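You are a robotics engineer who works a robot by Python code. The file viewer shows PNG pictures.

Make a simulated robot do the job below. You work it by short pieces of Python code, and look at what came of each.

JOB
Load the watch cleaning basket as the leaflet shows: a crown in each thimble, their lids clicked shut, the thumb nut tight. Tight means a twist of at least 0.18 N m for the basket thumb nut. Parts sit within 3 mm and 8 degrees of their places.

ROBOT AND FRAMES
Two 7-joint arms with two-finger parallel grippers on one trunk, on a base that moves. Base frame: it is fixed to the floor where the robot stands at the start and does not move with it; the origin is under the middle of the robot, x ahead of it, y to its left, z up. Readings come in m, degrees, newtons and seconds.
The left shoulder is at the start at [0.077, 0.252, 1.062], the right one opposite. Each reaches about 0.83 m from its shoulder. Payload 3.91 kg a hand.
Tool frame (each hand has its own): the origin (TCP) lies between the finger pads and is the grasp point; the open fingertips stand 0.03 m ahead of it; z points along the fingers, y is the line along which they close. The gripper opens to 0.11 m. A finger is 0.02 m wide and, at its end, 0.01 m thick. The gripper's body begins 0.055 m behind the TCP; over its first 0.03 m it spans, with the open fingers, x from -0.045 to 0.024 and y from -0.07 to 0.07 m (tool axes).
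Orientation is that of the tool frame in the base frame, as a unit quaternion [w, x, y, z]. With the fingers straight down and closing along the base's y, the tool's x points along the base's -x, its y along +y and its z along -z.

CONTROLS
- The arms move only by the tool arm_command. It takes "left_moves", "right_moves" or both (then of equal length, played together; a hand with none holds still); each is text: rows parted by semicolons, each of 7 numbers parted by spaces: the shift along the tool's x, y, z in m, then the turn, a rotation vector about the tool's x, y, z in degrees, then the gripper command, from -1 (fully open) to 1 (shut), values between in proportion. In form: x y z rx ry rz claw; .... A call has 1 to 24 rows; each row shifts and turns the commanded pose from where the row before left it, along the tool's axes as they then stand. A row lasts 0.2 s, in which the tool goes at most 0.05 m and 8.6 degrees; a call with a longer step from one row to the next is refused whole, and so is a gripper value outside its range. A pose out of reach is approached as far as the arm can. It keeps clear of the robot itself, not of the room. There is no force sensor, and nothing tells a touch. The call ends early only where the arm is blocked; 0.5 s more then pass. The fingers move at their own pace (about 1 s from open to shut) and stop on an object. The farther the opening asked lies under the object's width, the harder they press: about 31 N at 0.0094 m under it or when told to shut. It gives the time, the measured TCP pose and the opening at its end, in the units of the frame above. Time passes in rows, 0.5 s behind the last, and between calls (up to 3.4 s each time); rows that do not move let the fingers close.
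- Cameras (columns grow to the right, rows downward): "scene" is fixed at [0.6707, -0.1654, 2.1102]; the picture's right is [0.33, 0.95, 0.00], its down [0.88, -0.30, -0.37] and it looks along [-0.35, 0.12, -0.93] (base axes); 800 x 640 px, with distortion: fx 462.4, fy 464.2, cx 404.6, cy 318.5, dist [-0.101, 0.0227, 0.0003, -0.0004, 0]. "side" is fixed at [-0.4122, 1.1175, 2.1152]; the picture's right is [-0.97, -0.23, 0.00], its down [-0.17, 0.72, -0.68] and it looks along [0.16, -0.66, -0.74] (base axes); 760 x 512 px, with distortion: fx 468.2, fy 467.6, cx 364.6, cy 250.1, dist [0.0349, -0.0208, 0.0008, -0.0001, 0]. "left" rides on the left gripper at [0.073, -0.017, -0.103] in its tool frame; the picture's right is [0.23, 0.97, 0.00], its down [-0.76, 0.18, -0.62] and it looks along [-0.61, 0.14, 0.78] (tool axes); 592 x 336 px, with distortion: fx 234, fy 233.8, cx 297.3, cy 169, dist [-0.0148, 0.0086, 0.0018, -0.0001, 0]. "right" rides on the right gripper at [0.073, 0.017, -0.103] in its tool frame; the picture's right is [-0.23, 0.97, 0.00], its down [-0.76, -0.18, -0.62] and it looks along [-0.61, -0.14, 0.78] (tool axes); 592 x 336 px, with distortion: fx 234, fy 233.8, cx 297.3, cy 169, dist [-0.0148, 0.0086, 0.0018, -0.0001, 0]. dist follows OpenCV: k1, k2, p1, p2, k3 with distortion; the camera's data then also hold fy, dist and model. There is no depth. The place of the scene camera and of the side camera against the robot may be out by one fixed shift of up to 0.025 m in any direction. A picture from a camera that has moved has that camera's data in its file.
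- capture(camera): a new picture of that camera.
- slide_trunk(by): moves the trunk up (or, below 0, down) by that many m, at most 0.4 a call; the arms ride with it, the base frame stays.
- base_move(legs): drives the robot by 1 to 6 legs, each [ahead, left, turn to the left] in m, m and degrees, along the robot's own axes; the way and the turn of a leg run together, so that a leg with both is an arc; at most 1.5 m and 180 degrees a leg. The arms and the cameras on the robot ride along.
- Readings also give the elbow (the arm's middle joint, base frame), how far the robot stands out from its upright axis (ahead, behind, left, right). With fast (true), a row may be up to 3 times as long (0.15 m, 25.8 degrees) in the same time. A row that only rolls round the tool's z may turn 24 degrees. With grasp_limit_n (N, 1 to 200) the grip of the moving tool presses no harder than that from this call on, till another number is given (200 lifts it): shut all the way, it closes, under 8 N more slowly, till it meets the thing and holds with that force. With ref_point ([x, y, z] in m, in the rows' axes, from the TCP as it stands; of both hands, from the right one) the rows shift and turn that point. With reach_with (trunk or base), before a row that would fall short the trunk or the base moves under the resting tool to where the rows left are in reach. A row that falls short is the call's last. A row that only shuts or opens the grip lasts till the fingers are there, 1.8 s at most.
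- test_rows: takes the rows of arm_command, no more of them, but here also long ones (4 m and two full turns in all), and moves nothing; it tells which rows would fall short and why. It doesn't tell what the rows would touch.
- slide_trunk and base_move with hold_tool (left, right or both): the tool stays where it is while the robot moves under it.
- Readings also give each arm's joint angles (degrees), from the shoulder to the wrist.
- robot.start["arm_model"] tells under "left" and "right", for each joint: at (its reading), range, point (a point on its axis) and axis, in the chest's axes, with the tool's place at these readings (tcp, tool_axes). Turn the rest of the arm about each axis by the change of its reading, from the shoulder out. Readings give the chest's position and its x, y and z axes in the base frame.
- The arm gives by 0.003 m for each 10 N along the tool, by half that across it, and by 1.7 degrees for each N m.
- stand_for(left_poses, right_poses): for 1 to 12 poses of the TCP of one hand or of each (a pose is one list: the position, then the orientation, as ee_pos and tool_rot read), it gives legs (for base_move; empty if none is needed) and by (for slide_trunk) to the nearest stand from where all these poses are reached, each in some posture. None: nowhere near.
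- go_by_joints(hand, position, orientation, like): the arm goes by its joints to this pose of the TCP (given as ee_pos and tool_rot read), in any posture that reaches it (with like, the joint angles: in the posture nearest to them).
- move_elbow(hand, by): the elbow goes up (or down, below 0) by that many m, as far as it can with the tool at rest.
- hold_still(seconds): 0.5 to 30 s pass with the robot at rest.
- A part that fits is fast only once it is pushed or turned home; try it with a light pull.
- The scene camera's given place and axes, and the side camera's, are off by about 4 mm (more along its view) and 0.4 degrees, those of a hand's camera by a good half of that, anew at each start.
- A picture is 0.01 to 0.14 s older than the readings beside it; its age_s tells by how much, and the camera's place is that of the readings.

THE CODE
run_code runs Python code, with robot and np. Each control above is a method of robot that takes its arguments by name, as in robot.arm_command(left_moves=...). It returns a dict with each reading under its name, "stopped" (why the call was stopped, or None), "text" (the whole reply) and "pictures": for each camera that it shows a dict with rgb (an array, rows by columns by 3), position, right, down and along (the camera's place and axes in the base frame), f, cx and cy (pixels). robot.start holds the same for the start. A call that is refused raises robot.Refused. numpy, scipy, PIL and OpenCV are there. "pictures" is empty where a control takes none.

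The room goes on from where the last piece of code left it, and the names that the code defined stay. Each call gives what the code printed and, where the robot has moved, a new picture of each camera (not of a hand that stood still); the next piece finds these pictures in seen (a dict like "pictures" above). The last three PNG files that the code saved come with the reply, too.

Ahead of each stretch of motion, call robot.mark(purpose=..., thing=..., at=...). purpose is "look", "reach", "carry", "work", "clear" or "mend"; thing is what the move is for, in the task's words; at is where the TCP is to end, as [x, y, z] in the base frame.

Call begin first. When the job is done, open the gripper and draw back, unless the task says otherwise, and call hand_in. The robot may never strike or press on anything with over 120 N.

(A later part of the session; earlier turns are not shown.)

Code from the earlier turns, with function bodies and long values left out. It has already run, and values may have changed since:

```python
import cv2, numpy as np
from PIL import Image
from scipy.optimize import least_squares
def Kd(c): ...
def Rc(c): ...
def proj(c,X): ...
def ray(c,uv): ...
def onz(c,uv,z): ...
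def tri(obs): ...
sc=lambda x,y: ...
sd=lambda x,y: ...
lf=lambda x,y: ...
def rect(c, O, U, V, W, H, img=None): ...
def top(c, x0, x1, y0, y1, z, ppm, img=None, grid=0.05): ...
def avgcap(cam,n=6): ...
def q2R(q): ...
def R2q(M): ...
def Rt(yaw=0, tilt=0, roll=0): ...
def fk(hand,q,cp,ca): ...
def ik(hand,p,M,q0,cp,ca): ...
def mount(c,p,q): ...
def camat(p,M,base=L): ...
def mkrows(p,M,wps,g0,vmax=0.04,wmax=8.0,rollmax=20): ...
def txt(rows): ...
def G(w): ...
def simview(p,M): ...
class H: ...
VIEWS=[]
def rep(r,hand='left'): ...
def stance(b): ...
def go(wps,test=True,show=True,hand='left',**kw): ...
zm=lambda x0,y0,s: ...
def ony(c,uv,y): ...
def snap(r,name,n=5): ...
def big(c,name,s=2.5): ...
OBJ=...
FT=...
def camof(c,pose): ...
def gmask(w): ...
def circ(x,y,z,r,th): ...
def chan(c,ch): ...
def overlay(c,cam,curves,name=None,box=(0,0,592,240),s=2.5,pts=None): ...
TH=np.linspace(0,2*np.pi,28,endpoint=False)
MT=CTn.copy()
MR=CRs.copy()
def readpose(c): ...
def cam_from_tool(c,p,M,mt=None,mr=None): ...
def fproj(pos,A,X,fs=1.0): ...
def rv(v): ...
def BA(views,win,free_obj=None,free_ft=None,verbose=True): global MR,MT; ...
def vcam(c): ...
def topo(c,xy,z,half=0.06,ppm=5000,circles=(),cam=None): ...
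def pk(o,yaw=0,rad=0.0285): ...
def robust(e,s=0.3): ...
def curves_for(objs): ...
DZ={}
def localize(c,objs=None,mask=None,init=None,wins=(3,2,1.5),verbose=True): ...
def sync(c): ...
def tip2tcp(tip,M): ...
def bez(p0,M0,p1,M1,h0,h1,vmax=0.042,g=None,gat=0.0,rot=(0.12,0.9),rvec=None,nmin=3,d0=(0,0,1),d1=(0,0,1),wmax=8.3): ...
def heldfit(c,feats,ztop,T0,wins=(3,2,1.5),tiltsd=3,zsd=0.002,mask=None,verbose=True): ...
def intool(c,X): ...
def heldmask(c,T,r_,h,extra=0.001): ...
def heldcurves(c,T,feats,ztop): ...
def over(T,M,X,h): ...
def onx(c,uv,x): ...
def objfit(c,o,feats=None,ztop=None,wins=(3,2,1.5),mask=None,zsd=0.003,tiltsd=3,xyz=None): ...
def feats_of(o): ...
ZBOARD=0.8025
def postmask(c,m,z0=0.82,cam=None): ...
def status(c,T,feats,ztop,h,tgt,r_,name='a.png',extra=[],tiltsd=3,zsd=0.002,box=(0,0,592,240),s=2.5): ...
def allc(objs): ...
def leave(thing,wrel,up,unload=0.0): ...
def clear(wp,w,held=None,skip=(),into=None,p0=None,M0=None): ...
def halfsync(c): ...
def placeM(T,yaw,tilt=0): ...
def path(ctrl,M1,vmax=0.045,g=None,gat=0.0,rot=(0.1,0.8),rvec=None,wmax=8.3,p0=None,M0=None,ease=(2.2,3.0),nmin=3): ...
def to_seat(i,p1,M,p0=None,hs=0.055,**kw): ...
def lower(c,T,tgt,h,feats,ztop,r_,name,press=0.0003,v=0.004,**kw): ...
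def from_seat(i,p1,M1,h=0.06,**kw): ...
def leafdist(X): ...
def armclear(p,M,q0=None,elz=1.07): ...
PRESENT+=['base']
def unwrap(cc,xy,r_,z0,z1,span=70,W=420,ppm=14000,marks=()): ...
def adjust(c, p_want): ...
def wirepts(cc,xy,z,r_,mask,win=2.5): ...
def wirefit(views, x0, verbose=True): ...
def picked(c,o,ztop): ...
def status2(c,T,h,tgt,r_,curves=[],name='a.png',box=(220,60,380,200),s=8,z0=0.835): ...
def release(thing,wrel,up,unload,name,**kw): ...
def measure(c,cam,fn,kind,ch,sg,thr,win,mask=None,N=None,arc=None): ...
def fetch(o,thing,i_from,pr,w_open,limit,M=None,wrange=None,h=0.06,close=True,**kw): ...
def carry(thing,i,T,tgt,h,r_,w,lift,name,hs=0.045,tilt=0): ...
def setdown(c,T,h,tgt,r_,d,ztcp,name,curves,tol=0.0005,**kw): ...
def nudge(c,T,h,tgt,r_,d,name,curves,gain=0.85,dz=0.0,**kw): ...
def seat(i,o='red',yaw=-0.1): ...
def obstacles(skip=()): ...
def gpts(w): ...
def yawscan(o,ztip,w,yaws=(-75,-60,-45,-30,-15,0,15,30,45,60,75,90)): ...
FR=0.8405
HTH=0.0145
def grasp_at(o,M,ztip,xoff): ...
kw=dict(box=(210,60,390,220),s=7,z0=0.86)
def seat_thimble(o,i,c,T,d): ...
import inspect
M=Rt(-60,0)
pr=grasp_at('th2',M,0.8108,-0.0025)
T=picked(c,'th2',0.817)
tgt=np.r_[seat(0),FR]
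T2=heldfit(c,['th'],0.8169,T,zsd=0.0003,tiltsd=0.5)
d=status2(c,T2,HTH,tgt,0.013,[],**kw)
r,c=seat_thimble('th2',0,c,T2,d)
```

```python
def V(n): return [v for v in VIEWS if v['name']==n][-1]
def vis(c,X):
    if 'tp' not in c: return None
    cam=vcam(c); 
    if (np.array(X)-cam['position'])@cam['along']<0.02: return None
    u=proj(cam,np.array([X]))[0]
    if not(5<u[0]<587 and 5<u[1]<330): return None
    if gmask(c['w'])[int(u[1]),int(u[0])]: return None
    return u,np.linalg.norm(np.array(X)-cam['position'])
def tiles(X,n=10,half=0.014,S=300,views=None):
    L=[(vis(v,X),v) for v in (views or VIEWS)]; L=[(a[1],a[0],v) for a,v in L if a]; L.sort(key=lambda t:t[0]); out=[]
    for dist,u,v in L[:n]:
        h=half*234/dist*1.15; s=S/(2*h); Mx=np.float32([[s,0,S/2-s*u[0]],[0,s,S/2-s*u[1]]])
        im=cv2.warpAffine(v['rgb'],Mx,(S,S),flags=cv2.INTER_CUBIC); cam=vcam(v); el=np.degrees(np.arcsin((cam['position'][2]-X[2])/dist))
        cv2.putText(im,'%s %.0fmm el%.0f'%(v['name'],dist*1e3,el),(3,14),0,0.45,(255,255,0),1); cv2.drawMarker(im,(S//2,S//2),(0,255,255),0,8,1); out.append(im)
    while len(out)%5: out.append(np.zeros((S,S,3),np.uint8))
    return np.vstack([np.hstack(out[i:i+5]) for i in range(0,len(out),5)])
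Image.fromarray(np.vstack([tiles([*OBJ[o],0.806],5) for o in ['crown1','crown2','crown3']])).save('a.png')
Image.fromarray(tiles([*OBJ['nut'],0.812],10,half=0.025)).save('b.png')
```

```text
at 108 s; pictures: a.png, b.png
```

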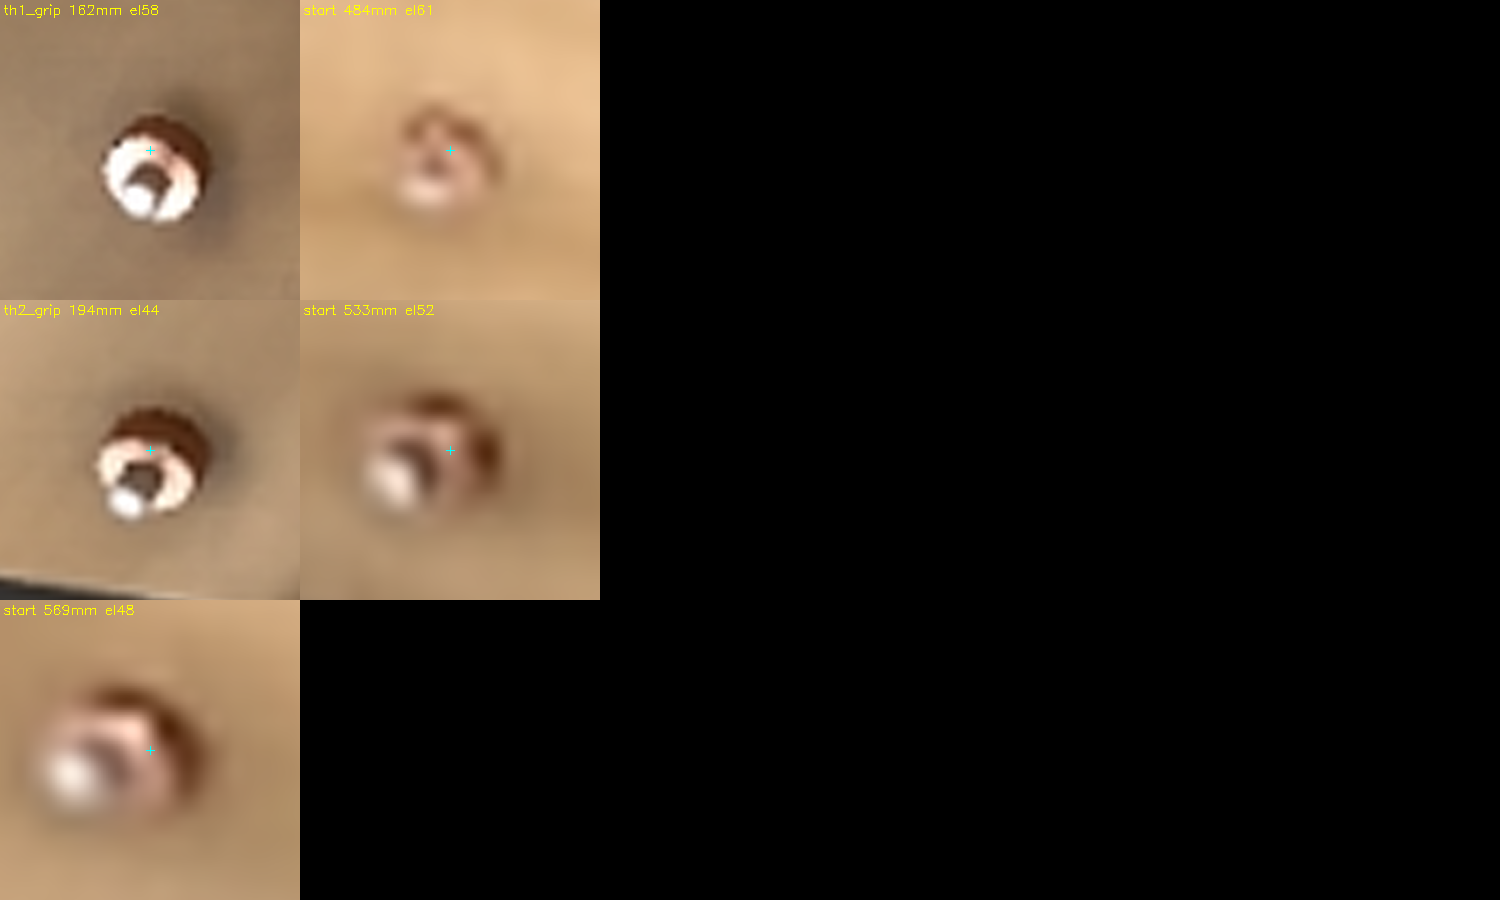

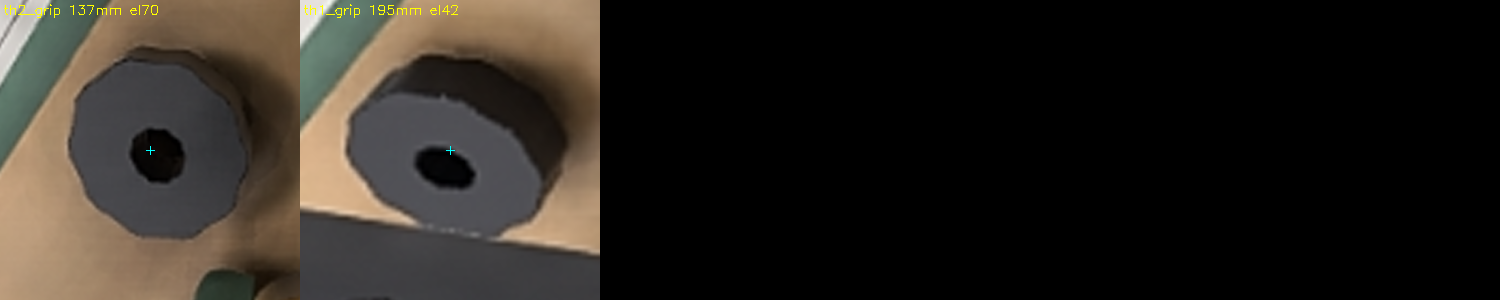

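```python
from scipy.ndimage import gaussian_filter
def cylhit(o,dv,cx,cy,r_,z0,z1):
    # returns t, class (1 side, 2 top)
    ox,oy=o[0]-cx,o[1]-cy; a=dv[:,0]**2+dv[:,1]**2; b=ox*dv[:,0]+oy*dv[:,1]; cc=ox*ox+oy*oy-r_*r_
    D=b*b-a*cc; ts=(-b-np.sqrt(np.maximum(D,0)))/a; zs=o[2]+ts*dv[:,2]; side=(D>0)&(zs>=z0)&(zs<=z1)&(ts>0)
    tt=(z1-o[2])/dv[:,2]; top_=((ox+tt*dv[:,0])**2+(oy+tt*dv[:,1])**2<=r_*r_)&(tt>0)
    t=np.where(top_,tt,np.where(side,ts,np.inf)); return t,np.where(top_,2,np.where(side,1,0))
def crownfit(c,xy,z0=ZBOARD,shape=(0.0045,0.005,0.0015,0.009),free=True,SS=6,hp=0.009,mask=None,show=True):
    cam=vcam(c); X=np.r_[xy,z0+0.004]; u=proj(cam,X[None])[0]; dist=np.linalg.norm(X-cam['position'])
    uu=proj(cam,np.vstack([circ(*xy,z0,hp,TH),circ(*xy,z0+0.009,hp*0.7,TH)])); x0,y0=np.floor(uu.min(0)).astype(int); x1,y1=np.ceil(uu.max(0)).astype(int)
    gx,gy=np.meshgrid((np.arange((x1-x0)*SS)+.5)/SS-.5+x0,(np.arange((y1-y0)*SS)+.5)/SS-.5+y0); dv=ray(cam,np.c_[gx.ravel(),gy.ravel()]); o=cam['position']
    I=c['rgb'][y0:y1,x0:x1].astype(float).reshape(-1,3); H,W=y1-y0,x1-x0; yy,xx=np.mgrid[:H,:W]; xx=xx/W-.5; yy=yy/H-.5
    ok=np.ones(H*W,bool) if mask is None else ~mask[y0:y1,x0:x1].astype(bool).ravel()
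    def model(p):
        cx,cy=np.array(xy)+p[:2]*1e-3; r1,h1,r2,h2=np.array(shape)+(p[2:]*1e-3 if free else 0)
        t1,k1=cylhit(o,dv,cx,cy,r1,z0,z0+h1); t2,k2=cylhit(o,dv,cx,cy,r2,z0+h1,z0+h2); k=np.where(t2<t1,k2+2,k1).reshape(gx.shape)
        B=[gaussian_filter((k==i).astype(float),SS*0.35).reshape(H,SS,W,SS).mean((1,3)) for i in range(5)]
        A=np.stack([B[0],B[0]*xx,B[0]*yy,B[0]*xx*xx,B[0]*yy*yy,B[0]*xx*yy,B[1],B[2],B[2]*xx,B[2]*yy,B[3],B[4]],-1).reshape(-1,12)
        co=np.linalg.lstsq(A[ok],I[ok],rcond=None)[0]; return A@co
    p=np.zeros(6 if free else 2); f=lambda p:((model(p)-I)[ok]).ravel()
    best=min(((np.sum(f(np.r_[a,b,p[2:]])**2),a,b) for a in np.arange(-3,3.1,1) for b in np.arange(-3,3.1,1))); p[:2]=best[1:]
    for it in range(12):
        e=f(p); J=np.stack([(f(p+0.15*np.eye(len(p))[i])-f(p-0.15*np.eye(len(p))[i]))/0.3 for i in range(len(p))],1); dp=-np.linalg.lstsq(J,e,rcond=None)[0]; p=p+np.clip(dp,-0.5,0.5)
        if abs(dp).max()<0.01: break
    out=np.array(xy)+p[:2]*1e-3; print(c['name'],out,'shape',(np.array(shape)*1e3+(p[2:] if free else 0)).round(2),'rms %.1f'%np.sqrt(np.mean(e**2)))
    im=np.hstack([I.reshape(H,W,3),model(p).reshape(H,W,3)]).clip(0,255).astype(np.uint8)
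    return out,cv2.resize(im,(600,300),interpolation=cv2.INTER_CUBIC)
a,i1=crownfit(V('th1_grip'),OBJ['crown1']); b,i2=crownfit(V('th2_grip'),OBJ['crown2'])
Image.fromarray(np.vstack([i1,i2])).save('a.png')
v1,v2=V('th1_grip'),V('th2_grip')
def holec(v,u0):
    g=v['rgb'].astype(float).mean(2); y,x=np.mgrid[:336,:592]; m=(np.hypot(x-u0[0],y-u0[1])<13); w=np.clip(45-g,0,25)*m; return np.array([(w*x).sum(),(w*y).sum()])/w.sum()
us=[holec(v,proj(vcam(v),np.array([[0.565,-0.047,0.816]]))[0]) for v in (v1,v2)]; print(us,tri([(vcam(v),u) for v,u in zip((v1,v2),us)]))
```

```text
th1_grip [0.5678 0.0089] shape [4.43 4.88 1.85 9.49] rms 12.8
th2_grip [ 0.5719 -0.1415] shape [4.39 4.91 1.89 9.33] rms 10.2
[array([155.3352, 172.7048]), array([247.8754,  76.0463])] (array([ 0.565 , -0.0457,  0.8178]), [array([0.3, 0.2]), array([-0.3, -0.3])])
at 108 s; pictures: a.png
```

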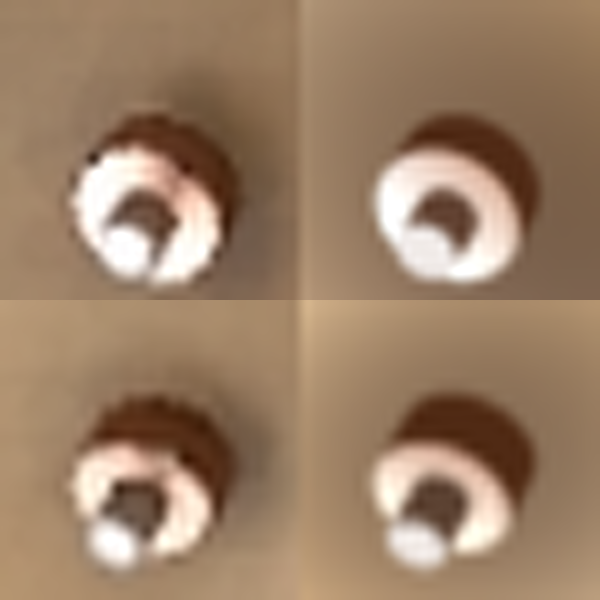

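```python
OBJ['crown1']=list(a);OBJ['crown2']=list(b);OBJ['nut']=[0.565,-0.0457]
yawscan('th3',0.8108,0.038,yaws=(-60,-30,0,30,45,60,75,90))
```

```text
th3 [(-60, np.float64(16.4)), (-30, np.float64(3.4)), (0, np.float64(3.6)), (30, np.float64(4.1)), (45, np.float64(2.9)), (60, np.float64(4.4)), (75, np.float64(3.3)), (90, np.float64(5.0))]
at 108 s; pictures: none, as the robot has not moved
```

```python
halfsync(c); M=Rt(60,0); pr=grasp_at('th3',M,0.8108,0.0025)
r,c=fetch('th3','thimble',0,pr,0.036,10,M=M,wrange=(0.022,0.028),h=0.09)
T=picked(c,'th3',0.817); print(T[0])
overlay(c,vcam(c),allc(PRESENT+['th3']),'a.png')
```

```text
clear {'crown2': np.float64(5.9), 'stack': np.float64(9.2), 'leaf': np.float64(12.2), 'post': np.float64(16.8), 'lid2': np.float64(19.5)}
left t 111.8 stop None p [ 0.6067 -0.1593  0.8398] dp mm [-0.1 -1.6 -1. ] dR [0.24 0.27 0.  ] w 0.0248 q [121.2, 10.4, -94.5, 85.1, -90.4, 85.4, -27.3]
  cam-derived dp [ 0.3 -1.3 -1.1] dR [ 0.27  0.05 -0.  ]
  loc th3_grip [ 0.6083 -0.1588  0.8401] n 209 med 0.11 sd [0.08 0.09 0.25] vs read [1.6 0.2 0.2] vs cmd [ 1.52 -1.05 -0.68] [ 0.26 -0.03  0.07]
[0.0024 0.     0.0231]
at 112 s; pictures: scene, left, side, a.png
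```

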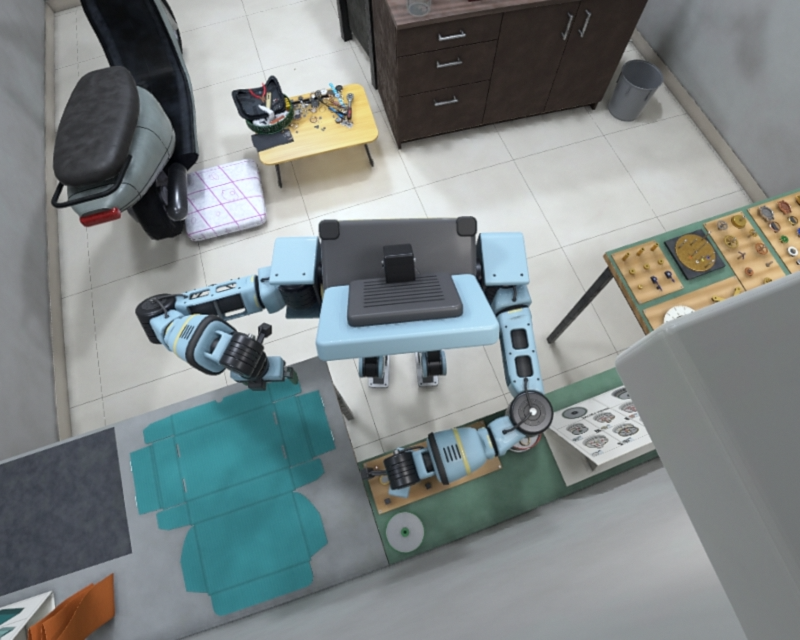

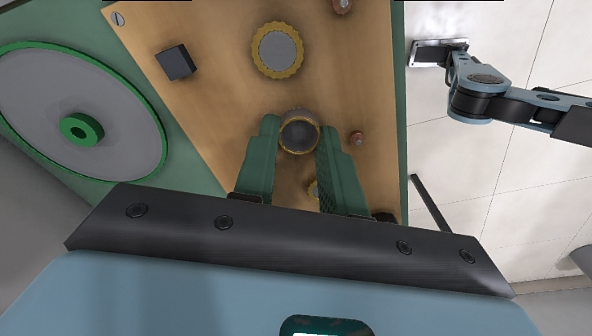

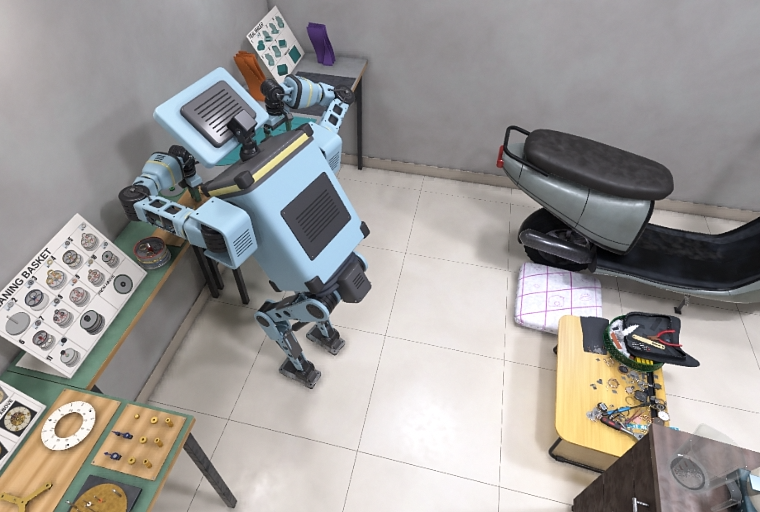

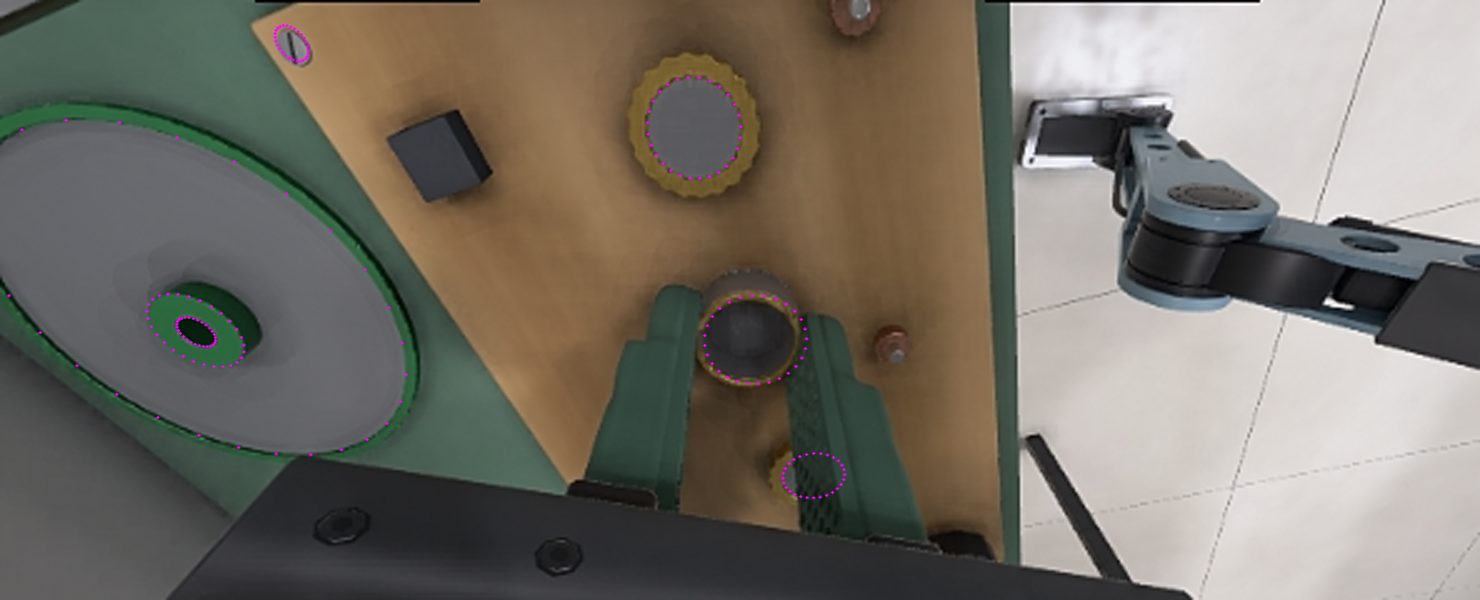

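```python
halfsync(c); tgt=np.r_[seat(2),FR]
r,c=carry('thimble',2,T,tgt,HTH,0.013,0.026,0.008,'th3_over',hs=0.06)
T2=heldfit(c,['th'],0.8169,T,zsd=0.0003,tiltsd=0.5); d=status2(c,T2,HTH,tgt,0.013,[],**kw)
```

```text
clear {'stack': np.float64(3.9), 'crown2': np.float64(10.7), 'post': np.float64(12.2), 'lid2': np.float64(19.1), 'lid3': np.float64(19.1)}
left t 114.3 stop None p [0.5918 0.1512 0.8864] dp mm [-2.1 -0.2  0.3] dR [ 0.16 -0.04  0.  ] w 0.0248 q [126.2, 65.9, -92.4, 128.0, -87.9, 90.1, -40.0]
  cam-derived dp [-1.5  0.2 -0.3] dR [ 0.15 -0.12  0.09]
  held [ 1.8634  0.246  23.2747] shift [ 0.08  0.63 -0.16] tilt [0.21 0.38] n 32 med 0.10 sd [0.18 0.15 0.29 0.76 0.82]
  loc th3_over [0.5939 0.1504 0.8859] n 55 med 0.28 sd [0.15 0.14 0.39] vs read [ 1.7 -1.2 -0.3] vs cmd [-0.04 -1.   -0.23] [ 0.08 -0.13 -0.01]
  part bottom - target [ 0.0716 -0.4162  7.6021] axis [0.1149 0.5642]
at 114 s; pictures: scene, left, side, a.png
```

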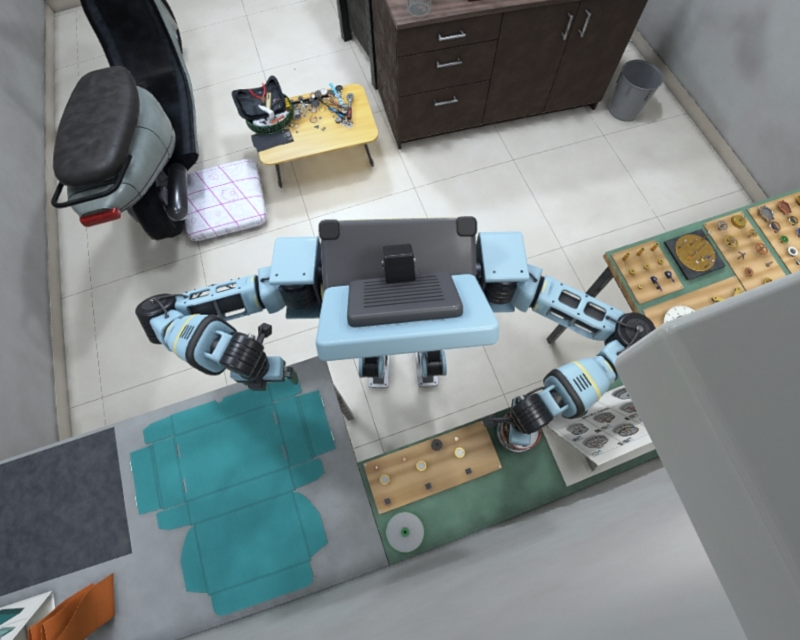

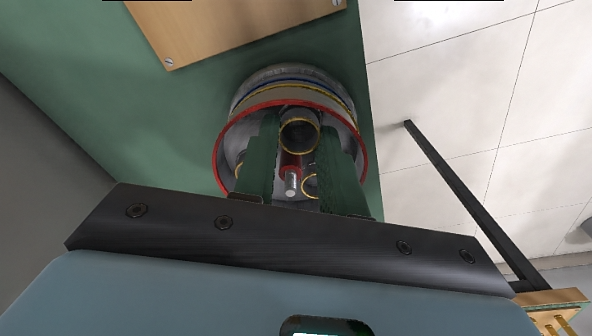

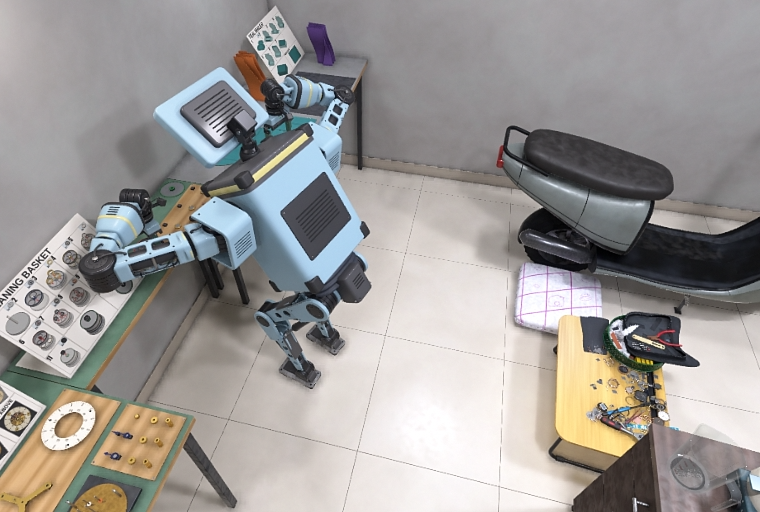

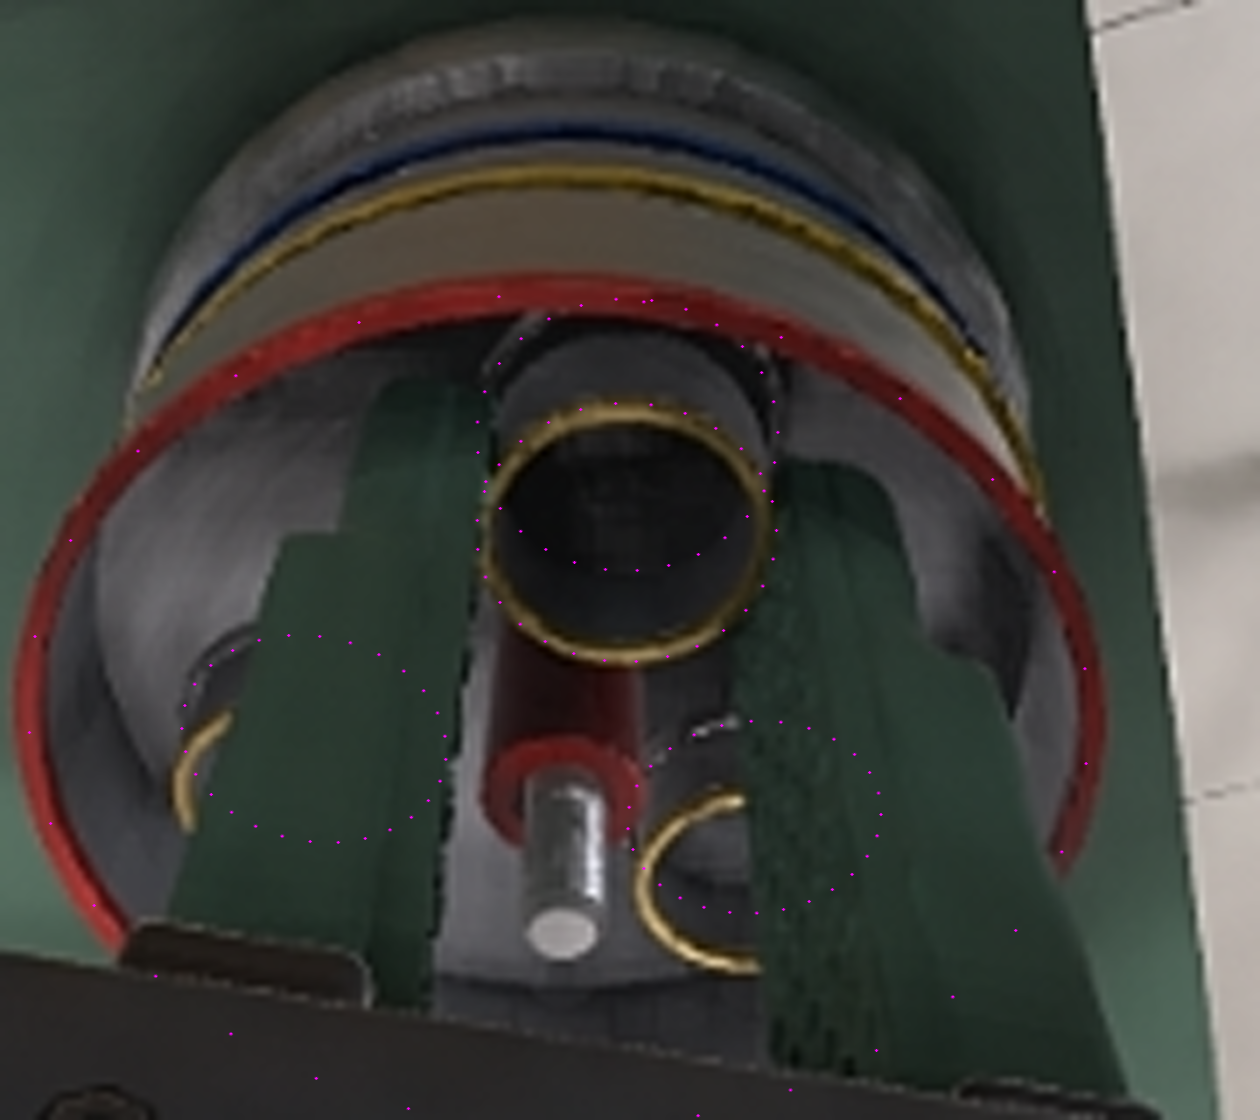

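```python
r,c=seat_thimble('th3',2,c,T2,d)
```

```text
left t 115.4 stop None p [0.5921 0.1515 0.8781] dp mm [-1.8 -0.3 -0.1] dR [ 0.16 -0.04  0.  ] w 0.0248 q [125.2, 66.0, -92.8, 128.2, -89.0, 89.4, -39.9]
  cam-derived dp [-0.1 -0.1  0.4] dR [ 0.14 -0.09  0.14]
  loc th3_down [0.5932 0.1508 0.8782] n 47 med 0.30 sd [0.14 0.15 0.39] vs read [ 0.2 -0.9 -0.2] vs cmd [-0.67 -0.95  0.02] [ 0.06 -0.07  0.01]
  part bottom - target [-0.6648  0.0355 -0.0467] axis [0.1704 0.5777]
  held [ 1.7565  0.1725 23.4141] shift [ 0.12  0.06 -0.14] tilt [0.25 0.44] n 27 med 0.07 sd [0.27 0.18 0.47 1.15 1.43]
  cam-derived dp [-0.9 -0.4  0.5] dR [0.11 0.02 0.01]
  loc th3_left [0.5934 0.1507 0.905 ] n 72 med 0.15 sd [0.14 0.14 0.28] vs read [ 0.8 -0.5  0.1] vs cmd [-0.43 -1.12 -0.21] [ 0.03 -0.07 -0.02]
   th3 [0.5925 0.1499 0.8535] vs expected [-0.19  0.68 -1.43] tilt [0.4 1.3]
at 117 s; pictures: scene, left, side, a.png, b.png
```

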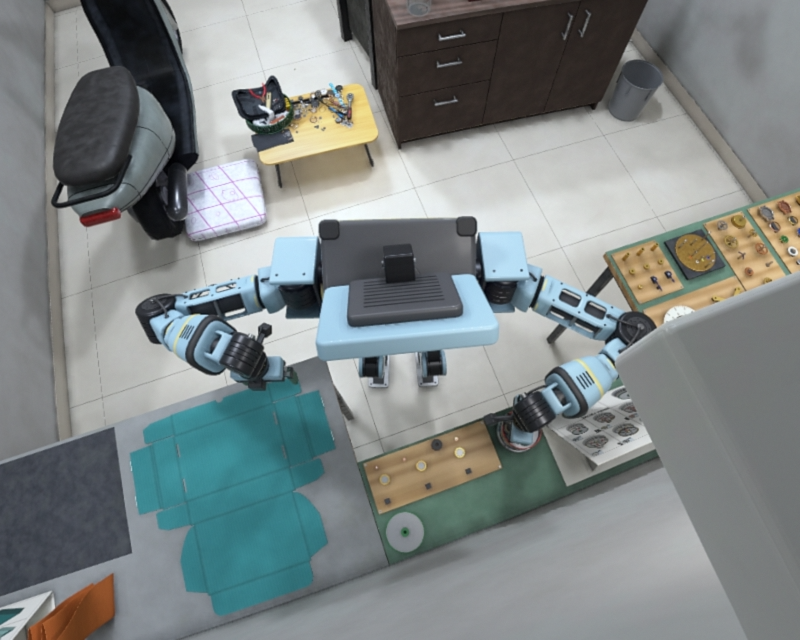

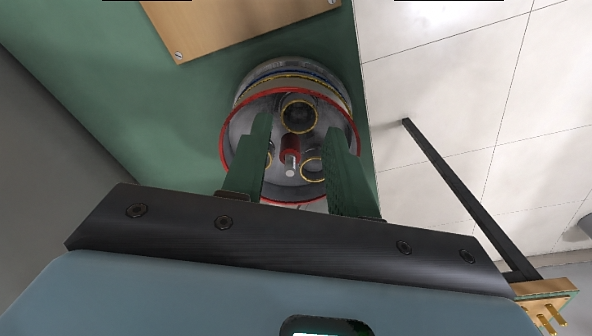

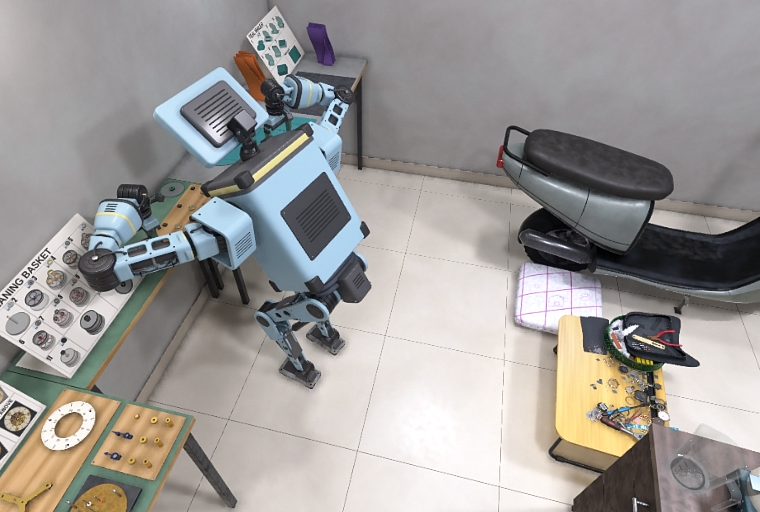

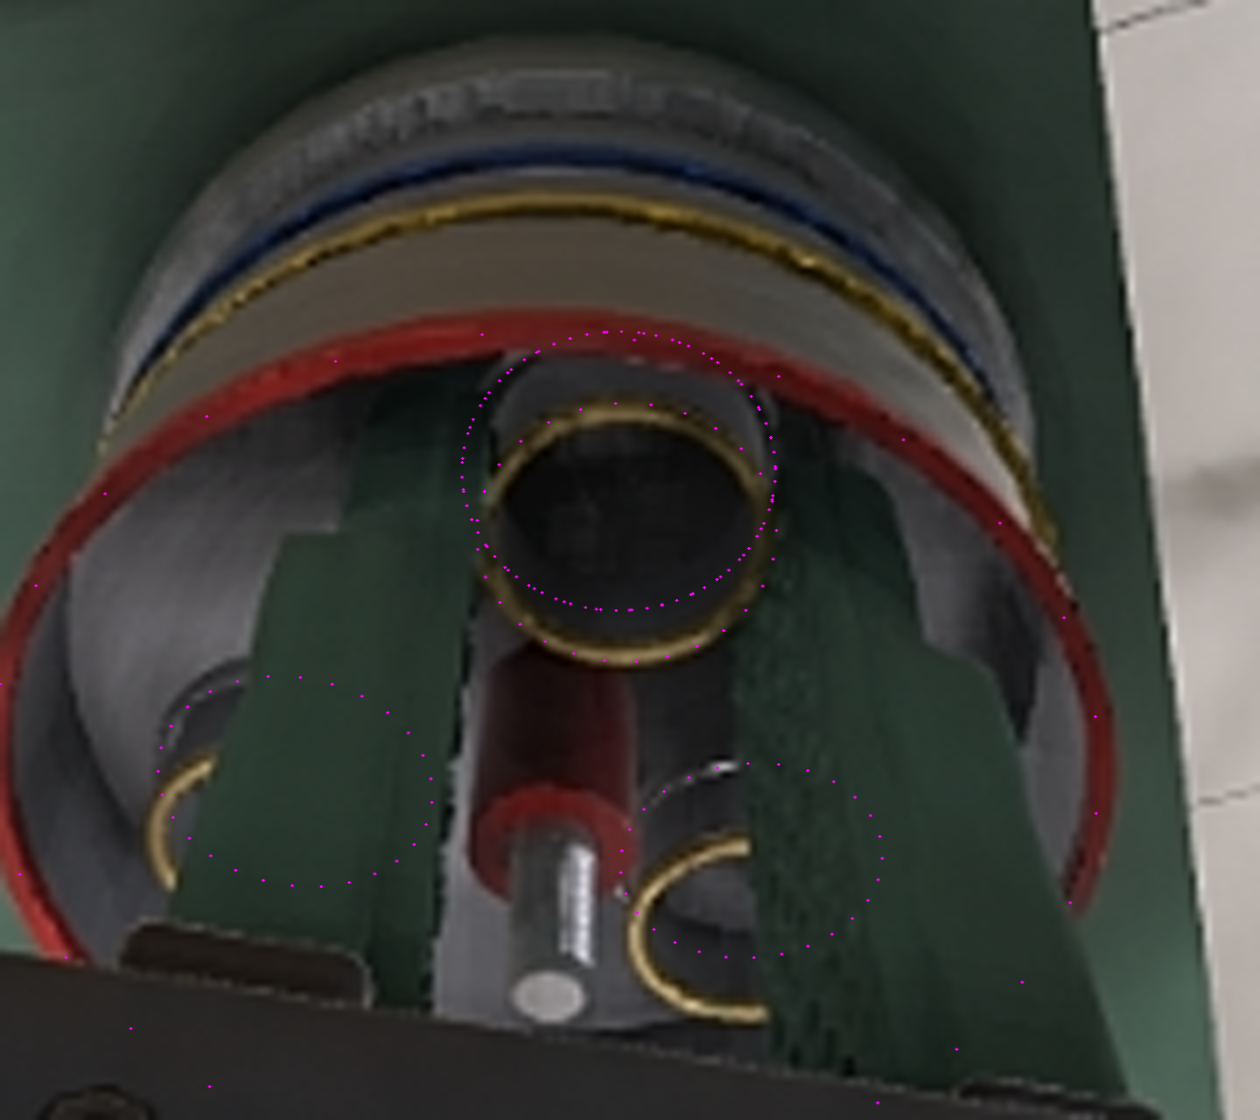

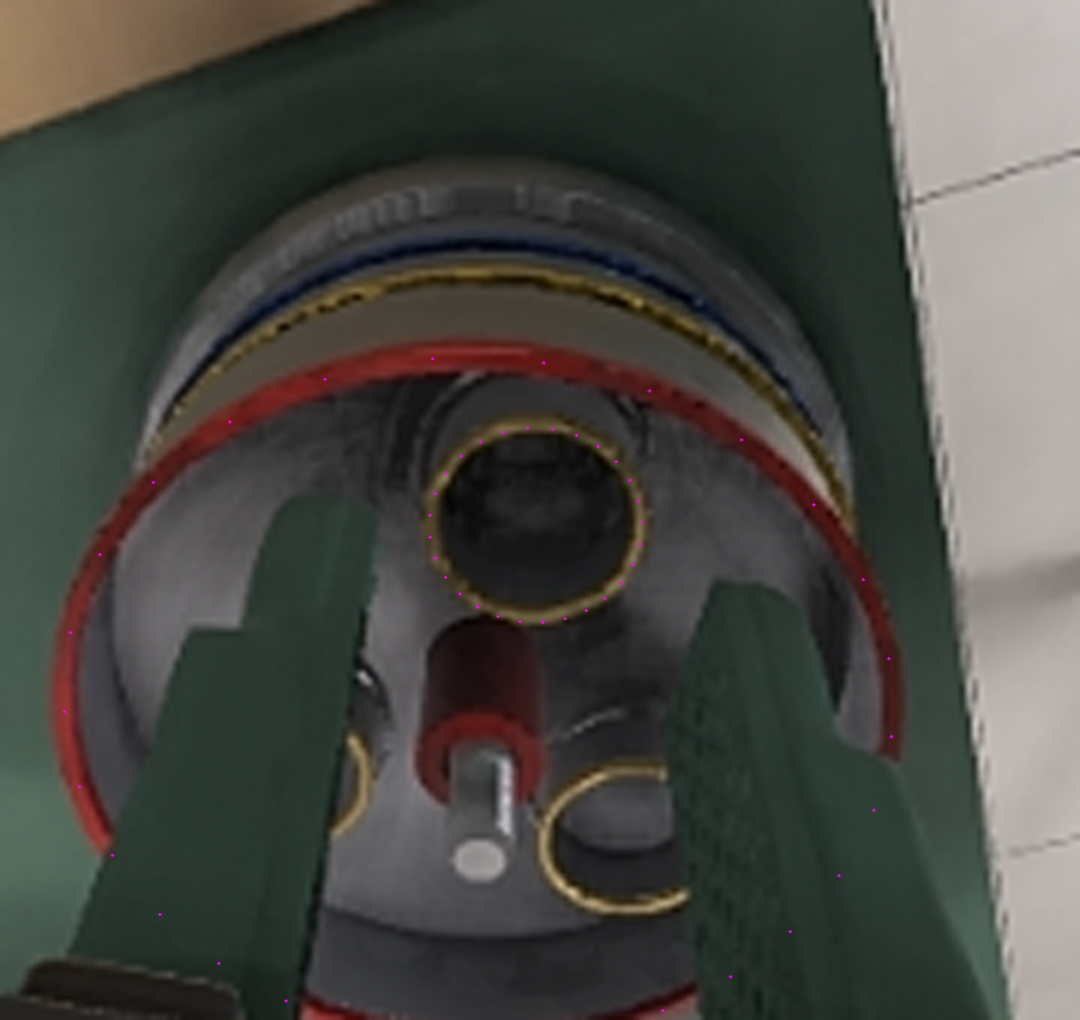

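```python
src=inspect.getsource(crownfit).replace("x1,y1=np.ceil(uu.max(0)).astype(int)","x1,y1=np.ceil(uu.max(0)).astype(int); x0,y0=max(x0,1),max(y0,1)")
exec(src)
CS=(0.0044,0.0049,0.00185,0.0094)
v=V('th3_grip')
a3,i1=crownfit(v,[0.568,-0.217],shape=CS,free=False); a2,i2=crownfit(v,OBJ['crown2'],shape=CS,free=False,hp=0.007)
Image.fromarray(np.vstack([i1,i2])).save('a.png')
for n,os_ in [('th2_over',['th1']),('th2_down',['th1']),('th2_left',['th1','th2']),('th1_left',['th1']),('th3_left',['th3'])]:
    v=V(n); print(n)
    for o in os_: objfit(v,o,mask=postmask(v,gmask(v['w']),0.86),zsd=0.003,tiltsd=0.5)
print(FT['th'],FT['lidi'])
```

```text
th3_grip [ 0.5686 -0.2183] shape [4.4  4.9  1.85 9.4 ] rms 6.0
th3_grip [ 0.5726 -0.1423] shape [4.4  4.9  1.85 9.4 ] rms 6.1
th2_over
   th1 [0.5942 0.1993 0.8521] vs expected [ 0.52  1.18 -2.8 ] tilt [ 0.1 -0.1]
th2_down
   th1 [0.5942 0.1993 0.8522] vs expected [ 0.5   1.19 -2.72] tilt [ 0. -0.]
th2_left
   th1 [0.594  0.1993 0.8519] vs expected [ 0.39  1.14 -2.99] tilt [ 0. -0.]
   th2 [0.6369 0.1735 0.8523] vs expected [ 0.69  0.14 -2.65] tilt [0.1 0. ]
th1_left
   th1 [0.5942 0.1976 0.8518] vs expected [ 0.54 -0.53 -3.11] tilt [ 0.1 -0. ]
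th3_left
   th3 [0.5927 0.1506 0.852 ] vs expected [ 0.2   0.69 -2.94] tilt [0. 0.]
[np.float64(0.8169363330230227), np.float64(0.012375539395824023), 'ridge', 'yel', 1, 18] [np.float64(0.8096340950744367), np.float64(0.009512473814849796), 'edge', 'yel', 1, 15]
at 117 s; pictures: a.png
```

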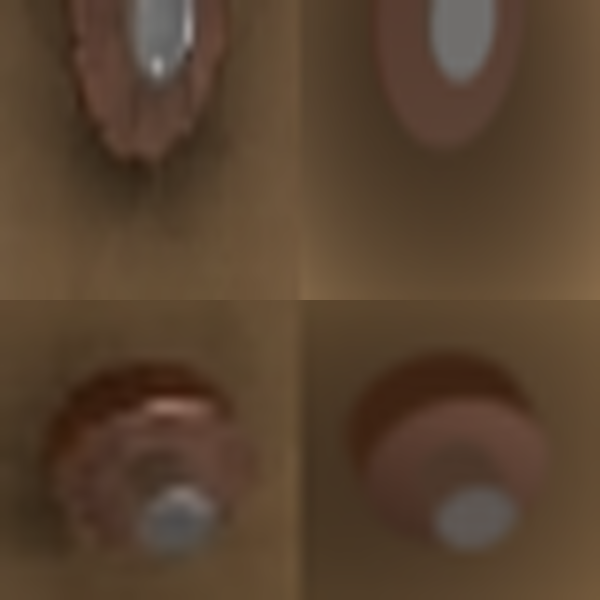

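```python
def multifit(views,feat,X0,r0=None,freer=True,masks=None,wins=(3,2,1.5),psd=0.0002):
    z,r_,kind,ch,sg,thr=FT[feat]; X=np.array(X0,float); rr=r0 or r_
    for win in wins:
        obs=[]
        for k,v in enumerate(views):
            m=measure(v,vcam(v),lambda th:circ(X[0],X[1],X[2],rr,th),kind,ch,sg,thr,win,masks[k] if masks else postmask(v,gmask(v['w']),0.86))
            if m: obs.append((v,circ(0,0,0,1,m[0]),m[1],m[2]))
        def res(x,raw=False):
            e=np.concatenate([((fproj(v['tp']+x[4+3*k:7+3*k]*1e-3+v['tM']@MT,MR@v['tM'].T,X+x[:3]*1e-3+U*(rr+x[3]*1e-3))-u)*nn).sum(1) for k,(v,U,u,nn) in enumerate(obs)])
            if raw: return e
            return np.r_[robust(e,0.3 if win<2.5 else 0.8)/0.4,x[3]/(1 if freer else 0.001),x[4:]*1e-3/psd]
        s=least_squares(res,np.zeros(4+3*len(obs)),method='lm'); X=X+s.x[:3]*1e-3; rr+=s.x[3]*1e-3
    print(X.round(5),'r %.5f'%rr,'n',[len(o[1]) for o in obs],'med %.2f'%np.median(abs(res(s.x,True))),'sd',np.sqrt(np.diag(np.linalg.inv(s.jac.T@s.jac)))[:4].round(2)); return X,rr
multifit([V(n) for n in ['th1_left','th2_over','th2_down','th2_left','th3_over','th3_down','th3_left']],'th',[0.594,0.1985,0.8535])
multifit([V(n) for n in ['th1_left','th2_left']],'th',[0.594,0.1985,0.8535])
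multifit([V(n) for n in ['th2_left','th3_over','th3_down','th3_left']],'th',[0.6362,0.1733,0.8537])
print(FT)
```

```text
[0.5934 0.1985 0.8549] r 0.01212 n [49, 66, 69, 60, 16, 17, 21] med 0.05 sd [0.09 0.12 0.22 0.03]
[0.5934 0.1985 0.8546] r 0.01215 n [49, 60] med 0.04 sd [0.19 0.15 0.5  0.05]
[0.6359 0.1732 0.8545] r 0.01218 n [48, 6] med 0.05 sd [0.39 0.26 0.86 0.09]
{'yrim': [np.float64(0.8100302897434207), np.float64(0.05068401661731014), 'ridge', 'yel', 1, 25], 'rrim': [np.float64(0.8219072471247034), np.float64(0.05072479704499501), 'ridge', 'red', 1, 25], 'brim': [np.float64(0.81300182347568), np.float64(0.05066148705419449), 'ridge', 'blue', 1, 25], 'grim': [np.float64(0.800933175067132), np.float64(0.048458886320189624), 'edge', 'grn', 1, 10], 'yhole': [np.float64(0.8105634940097636), np.float64(0.004018951002299224), 'edge', 'RG', 1, 15], 'rhole': [np.float64(0.8224680255815344), np.float64(0.004060088144022257), 'edge', 'R', 1, 15], 'bhole': [np.float64(0.8134814975759304), np.float64(0.004129080026614772), 'edge', 'B', 1, 15], 'ghole': [np.float64(0.8072824691935996), np.float64(0.00432727832583073), 'edge', 'G', 1, 15], 'yhub': [np.float64(0.8104408017334884), np.float64(0.008016494997498262), 'edge', 'yel', -1, 12], 'rhub': [np.float64(0.8224316802381506), np.float64(0.008028688393261046), 'edge', 'red', -1, 12], 'bhub': [np.float64(0.8134561506471555), np.float64(0.007922405468547361), 'edge', 'blue', -1, 12], 'ghub': [np.float64(0.8071287191748832), np.float64(0.010775600422580378), 'edge', 'grn', -1, 8], 'base': [np.float64(0.8086900722864763), np.float64(0.05481068958182343), 'edge', 'lum', -1, 12], 'ringi': [np.float64(0.8114787615974755), np.float64(0.014374881121969049), 'edge', 'G', 1, 10], 'ringo': [np.float64(0.8115289296257541), np.float64(0.01746926306566526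), 'edge', 'G', -1, 10], 'back': [np.float64(0.8145604209964952), np.float64(0.01610218095834564), 'edge', 'B', -1, 14], 'th': [np.float64(0.8169363330230227), np.float64(0.012375539395824023), 'ridge', 'yel', 1, 18], 'lidi': [np.float64(0.8096340950744367), np.float64(0.009512473814849796), 'edge', 'yel', 1, 15], 'screw': [np.float64(0.8026860090847364), np.float64(0.002963269446300545), 'edge', 'yel', 1, 10], 'backh': [0.8146, 0.0161, 'edge', 'lum', -1, 10], 'ywire': [0.8032, 0.0174, 'wire', 'lum', 1, 10], 'rwire': [0.8031, 0.0144, 'wire', 'lum', 1, 10]}
at 117 s; pictures: none, as the robot has not moved
```

```python
FT['th'][1]=0.01215; ZTH=0.8548
for o in ['th1','th2','th3']: DZ[o]=ZTH-FT['th'][0]
OBJ['th1']=[0.5934,0.1985];OBJ['th2']=[0.6359,0.1732]
P_,_=objfit(c,'th3',mask=c['_pm'],zsd=0.0002,tiltsd=0.3); OBJ['th3']=list(P_[:2])
PRESENT+=['th1','th2','th3']
OBJ['crown3']=list(a3); OBJ['crown2']=list((a2+b)/2)
ZT=ZBOARD+0.0024+0.0004
yawscan('crown3',ZT,0.02,yaws=(-30,0,15,30,45,60,75))
yawscan('crown2',ZT,0.02,yaws=(-30,0,15,30,45,60,75))
yawscan('crown1',ZT,0.02,yaws=(-60,-45,-30,0,15,30))
```

```text
th3 [0.5923 0.1493 0.8548] vs expected [-0.17 -0.61 -0.02] tilt [0. 0.]
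crown3 [(-30, np.float64(2.7)), (0, np.float64(11.3)), (15, np.float64(14.3)), (30, np.float64(12.0)), (45, np.float64(8.6)), (60, np.float64(3.7)), (75, np.float64(0.6))]
crown2 [(-30, np.float64(12.8)), (0, np.float64(12.5)), (15, np.float64(16.0)), (30, np.float64(21.0)), (45, np.float64(24.1)), (60, np.float64(23.3)), (75, np.float64(19.6))]
crown1 [(-60, np.float64(1.3)), (-45, np.float64(5.1)), (-30, np.float64(10.3)), (0, np.float64(13.5)), (15, np.float64(10.8)), (30, np.float64(5.9))]
at 117 s; pictures: none, as the robot has not moved
```

```python
halfsync(c); M=Rt(45,0); pr=grasp_at('crown3',M,ZT+0.0003,0.0)
r,c=fetch('crown3','crown',2,pr,0.02,8,M=M,h=0.08,close=False)
def crownv(c,xy,z0=ZBOARD): return [circ(*xy,z0,CS[0],TH),circ(*xy,z0+CS[1],CS[0],TH),circ(*xy,z0+CS[3],CS[2],TH[::2])]
overlay(c,vcam(c),allc(PRESENT)+crownv(c,OBJ['crown3']),'a.png',box=(240,80,360,170),s=10)
print('crown bottom in tool',intool(c,[*OBJ['crown3'],ZBOARD])[0]*1e3)
```

```text
clear {'lid3': np.float64(7.5), 'stack': np.float64(8.1), 'post': np.float64(16.0), 'crown2': np.float64(34.6), 'lid2': np.float64(54.0)}
left t 119.6 stop None p [ 0.5685 -0.2172  0.8341] dp mm [-0.1  1.1 -1.5] dR [-0.09  0.21 -0.18] w 0.0197 q [121.4, 0.1, -94.7, 78.7, -89.9, 85.0, -38.6]
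  cam-derived dp [-2.   1.8  1. ] dR [-0.09  0.17 -0.15]
  loc crown3_grip [ 0.5684 -0.2179  0.8361] n 12 med 0.16 sd [0.54 0.31 0.51] vs read [ 1.  -0.9  0.8] vs cmd [-0.19  0.44  0.45] [-0.12  0.13 -0.2 ]
crown bottom in tool [ 0.0698 -0.4536 33.5527]
at 120 s; pictures: scene, left, side, a.png
```

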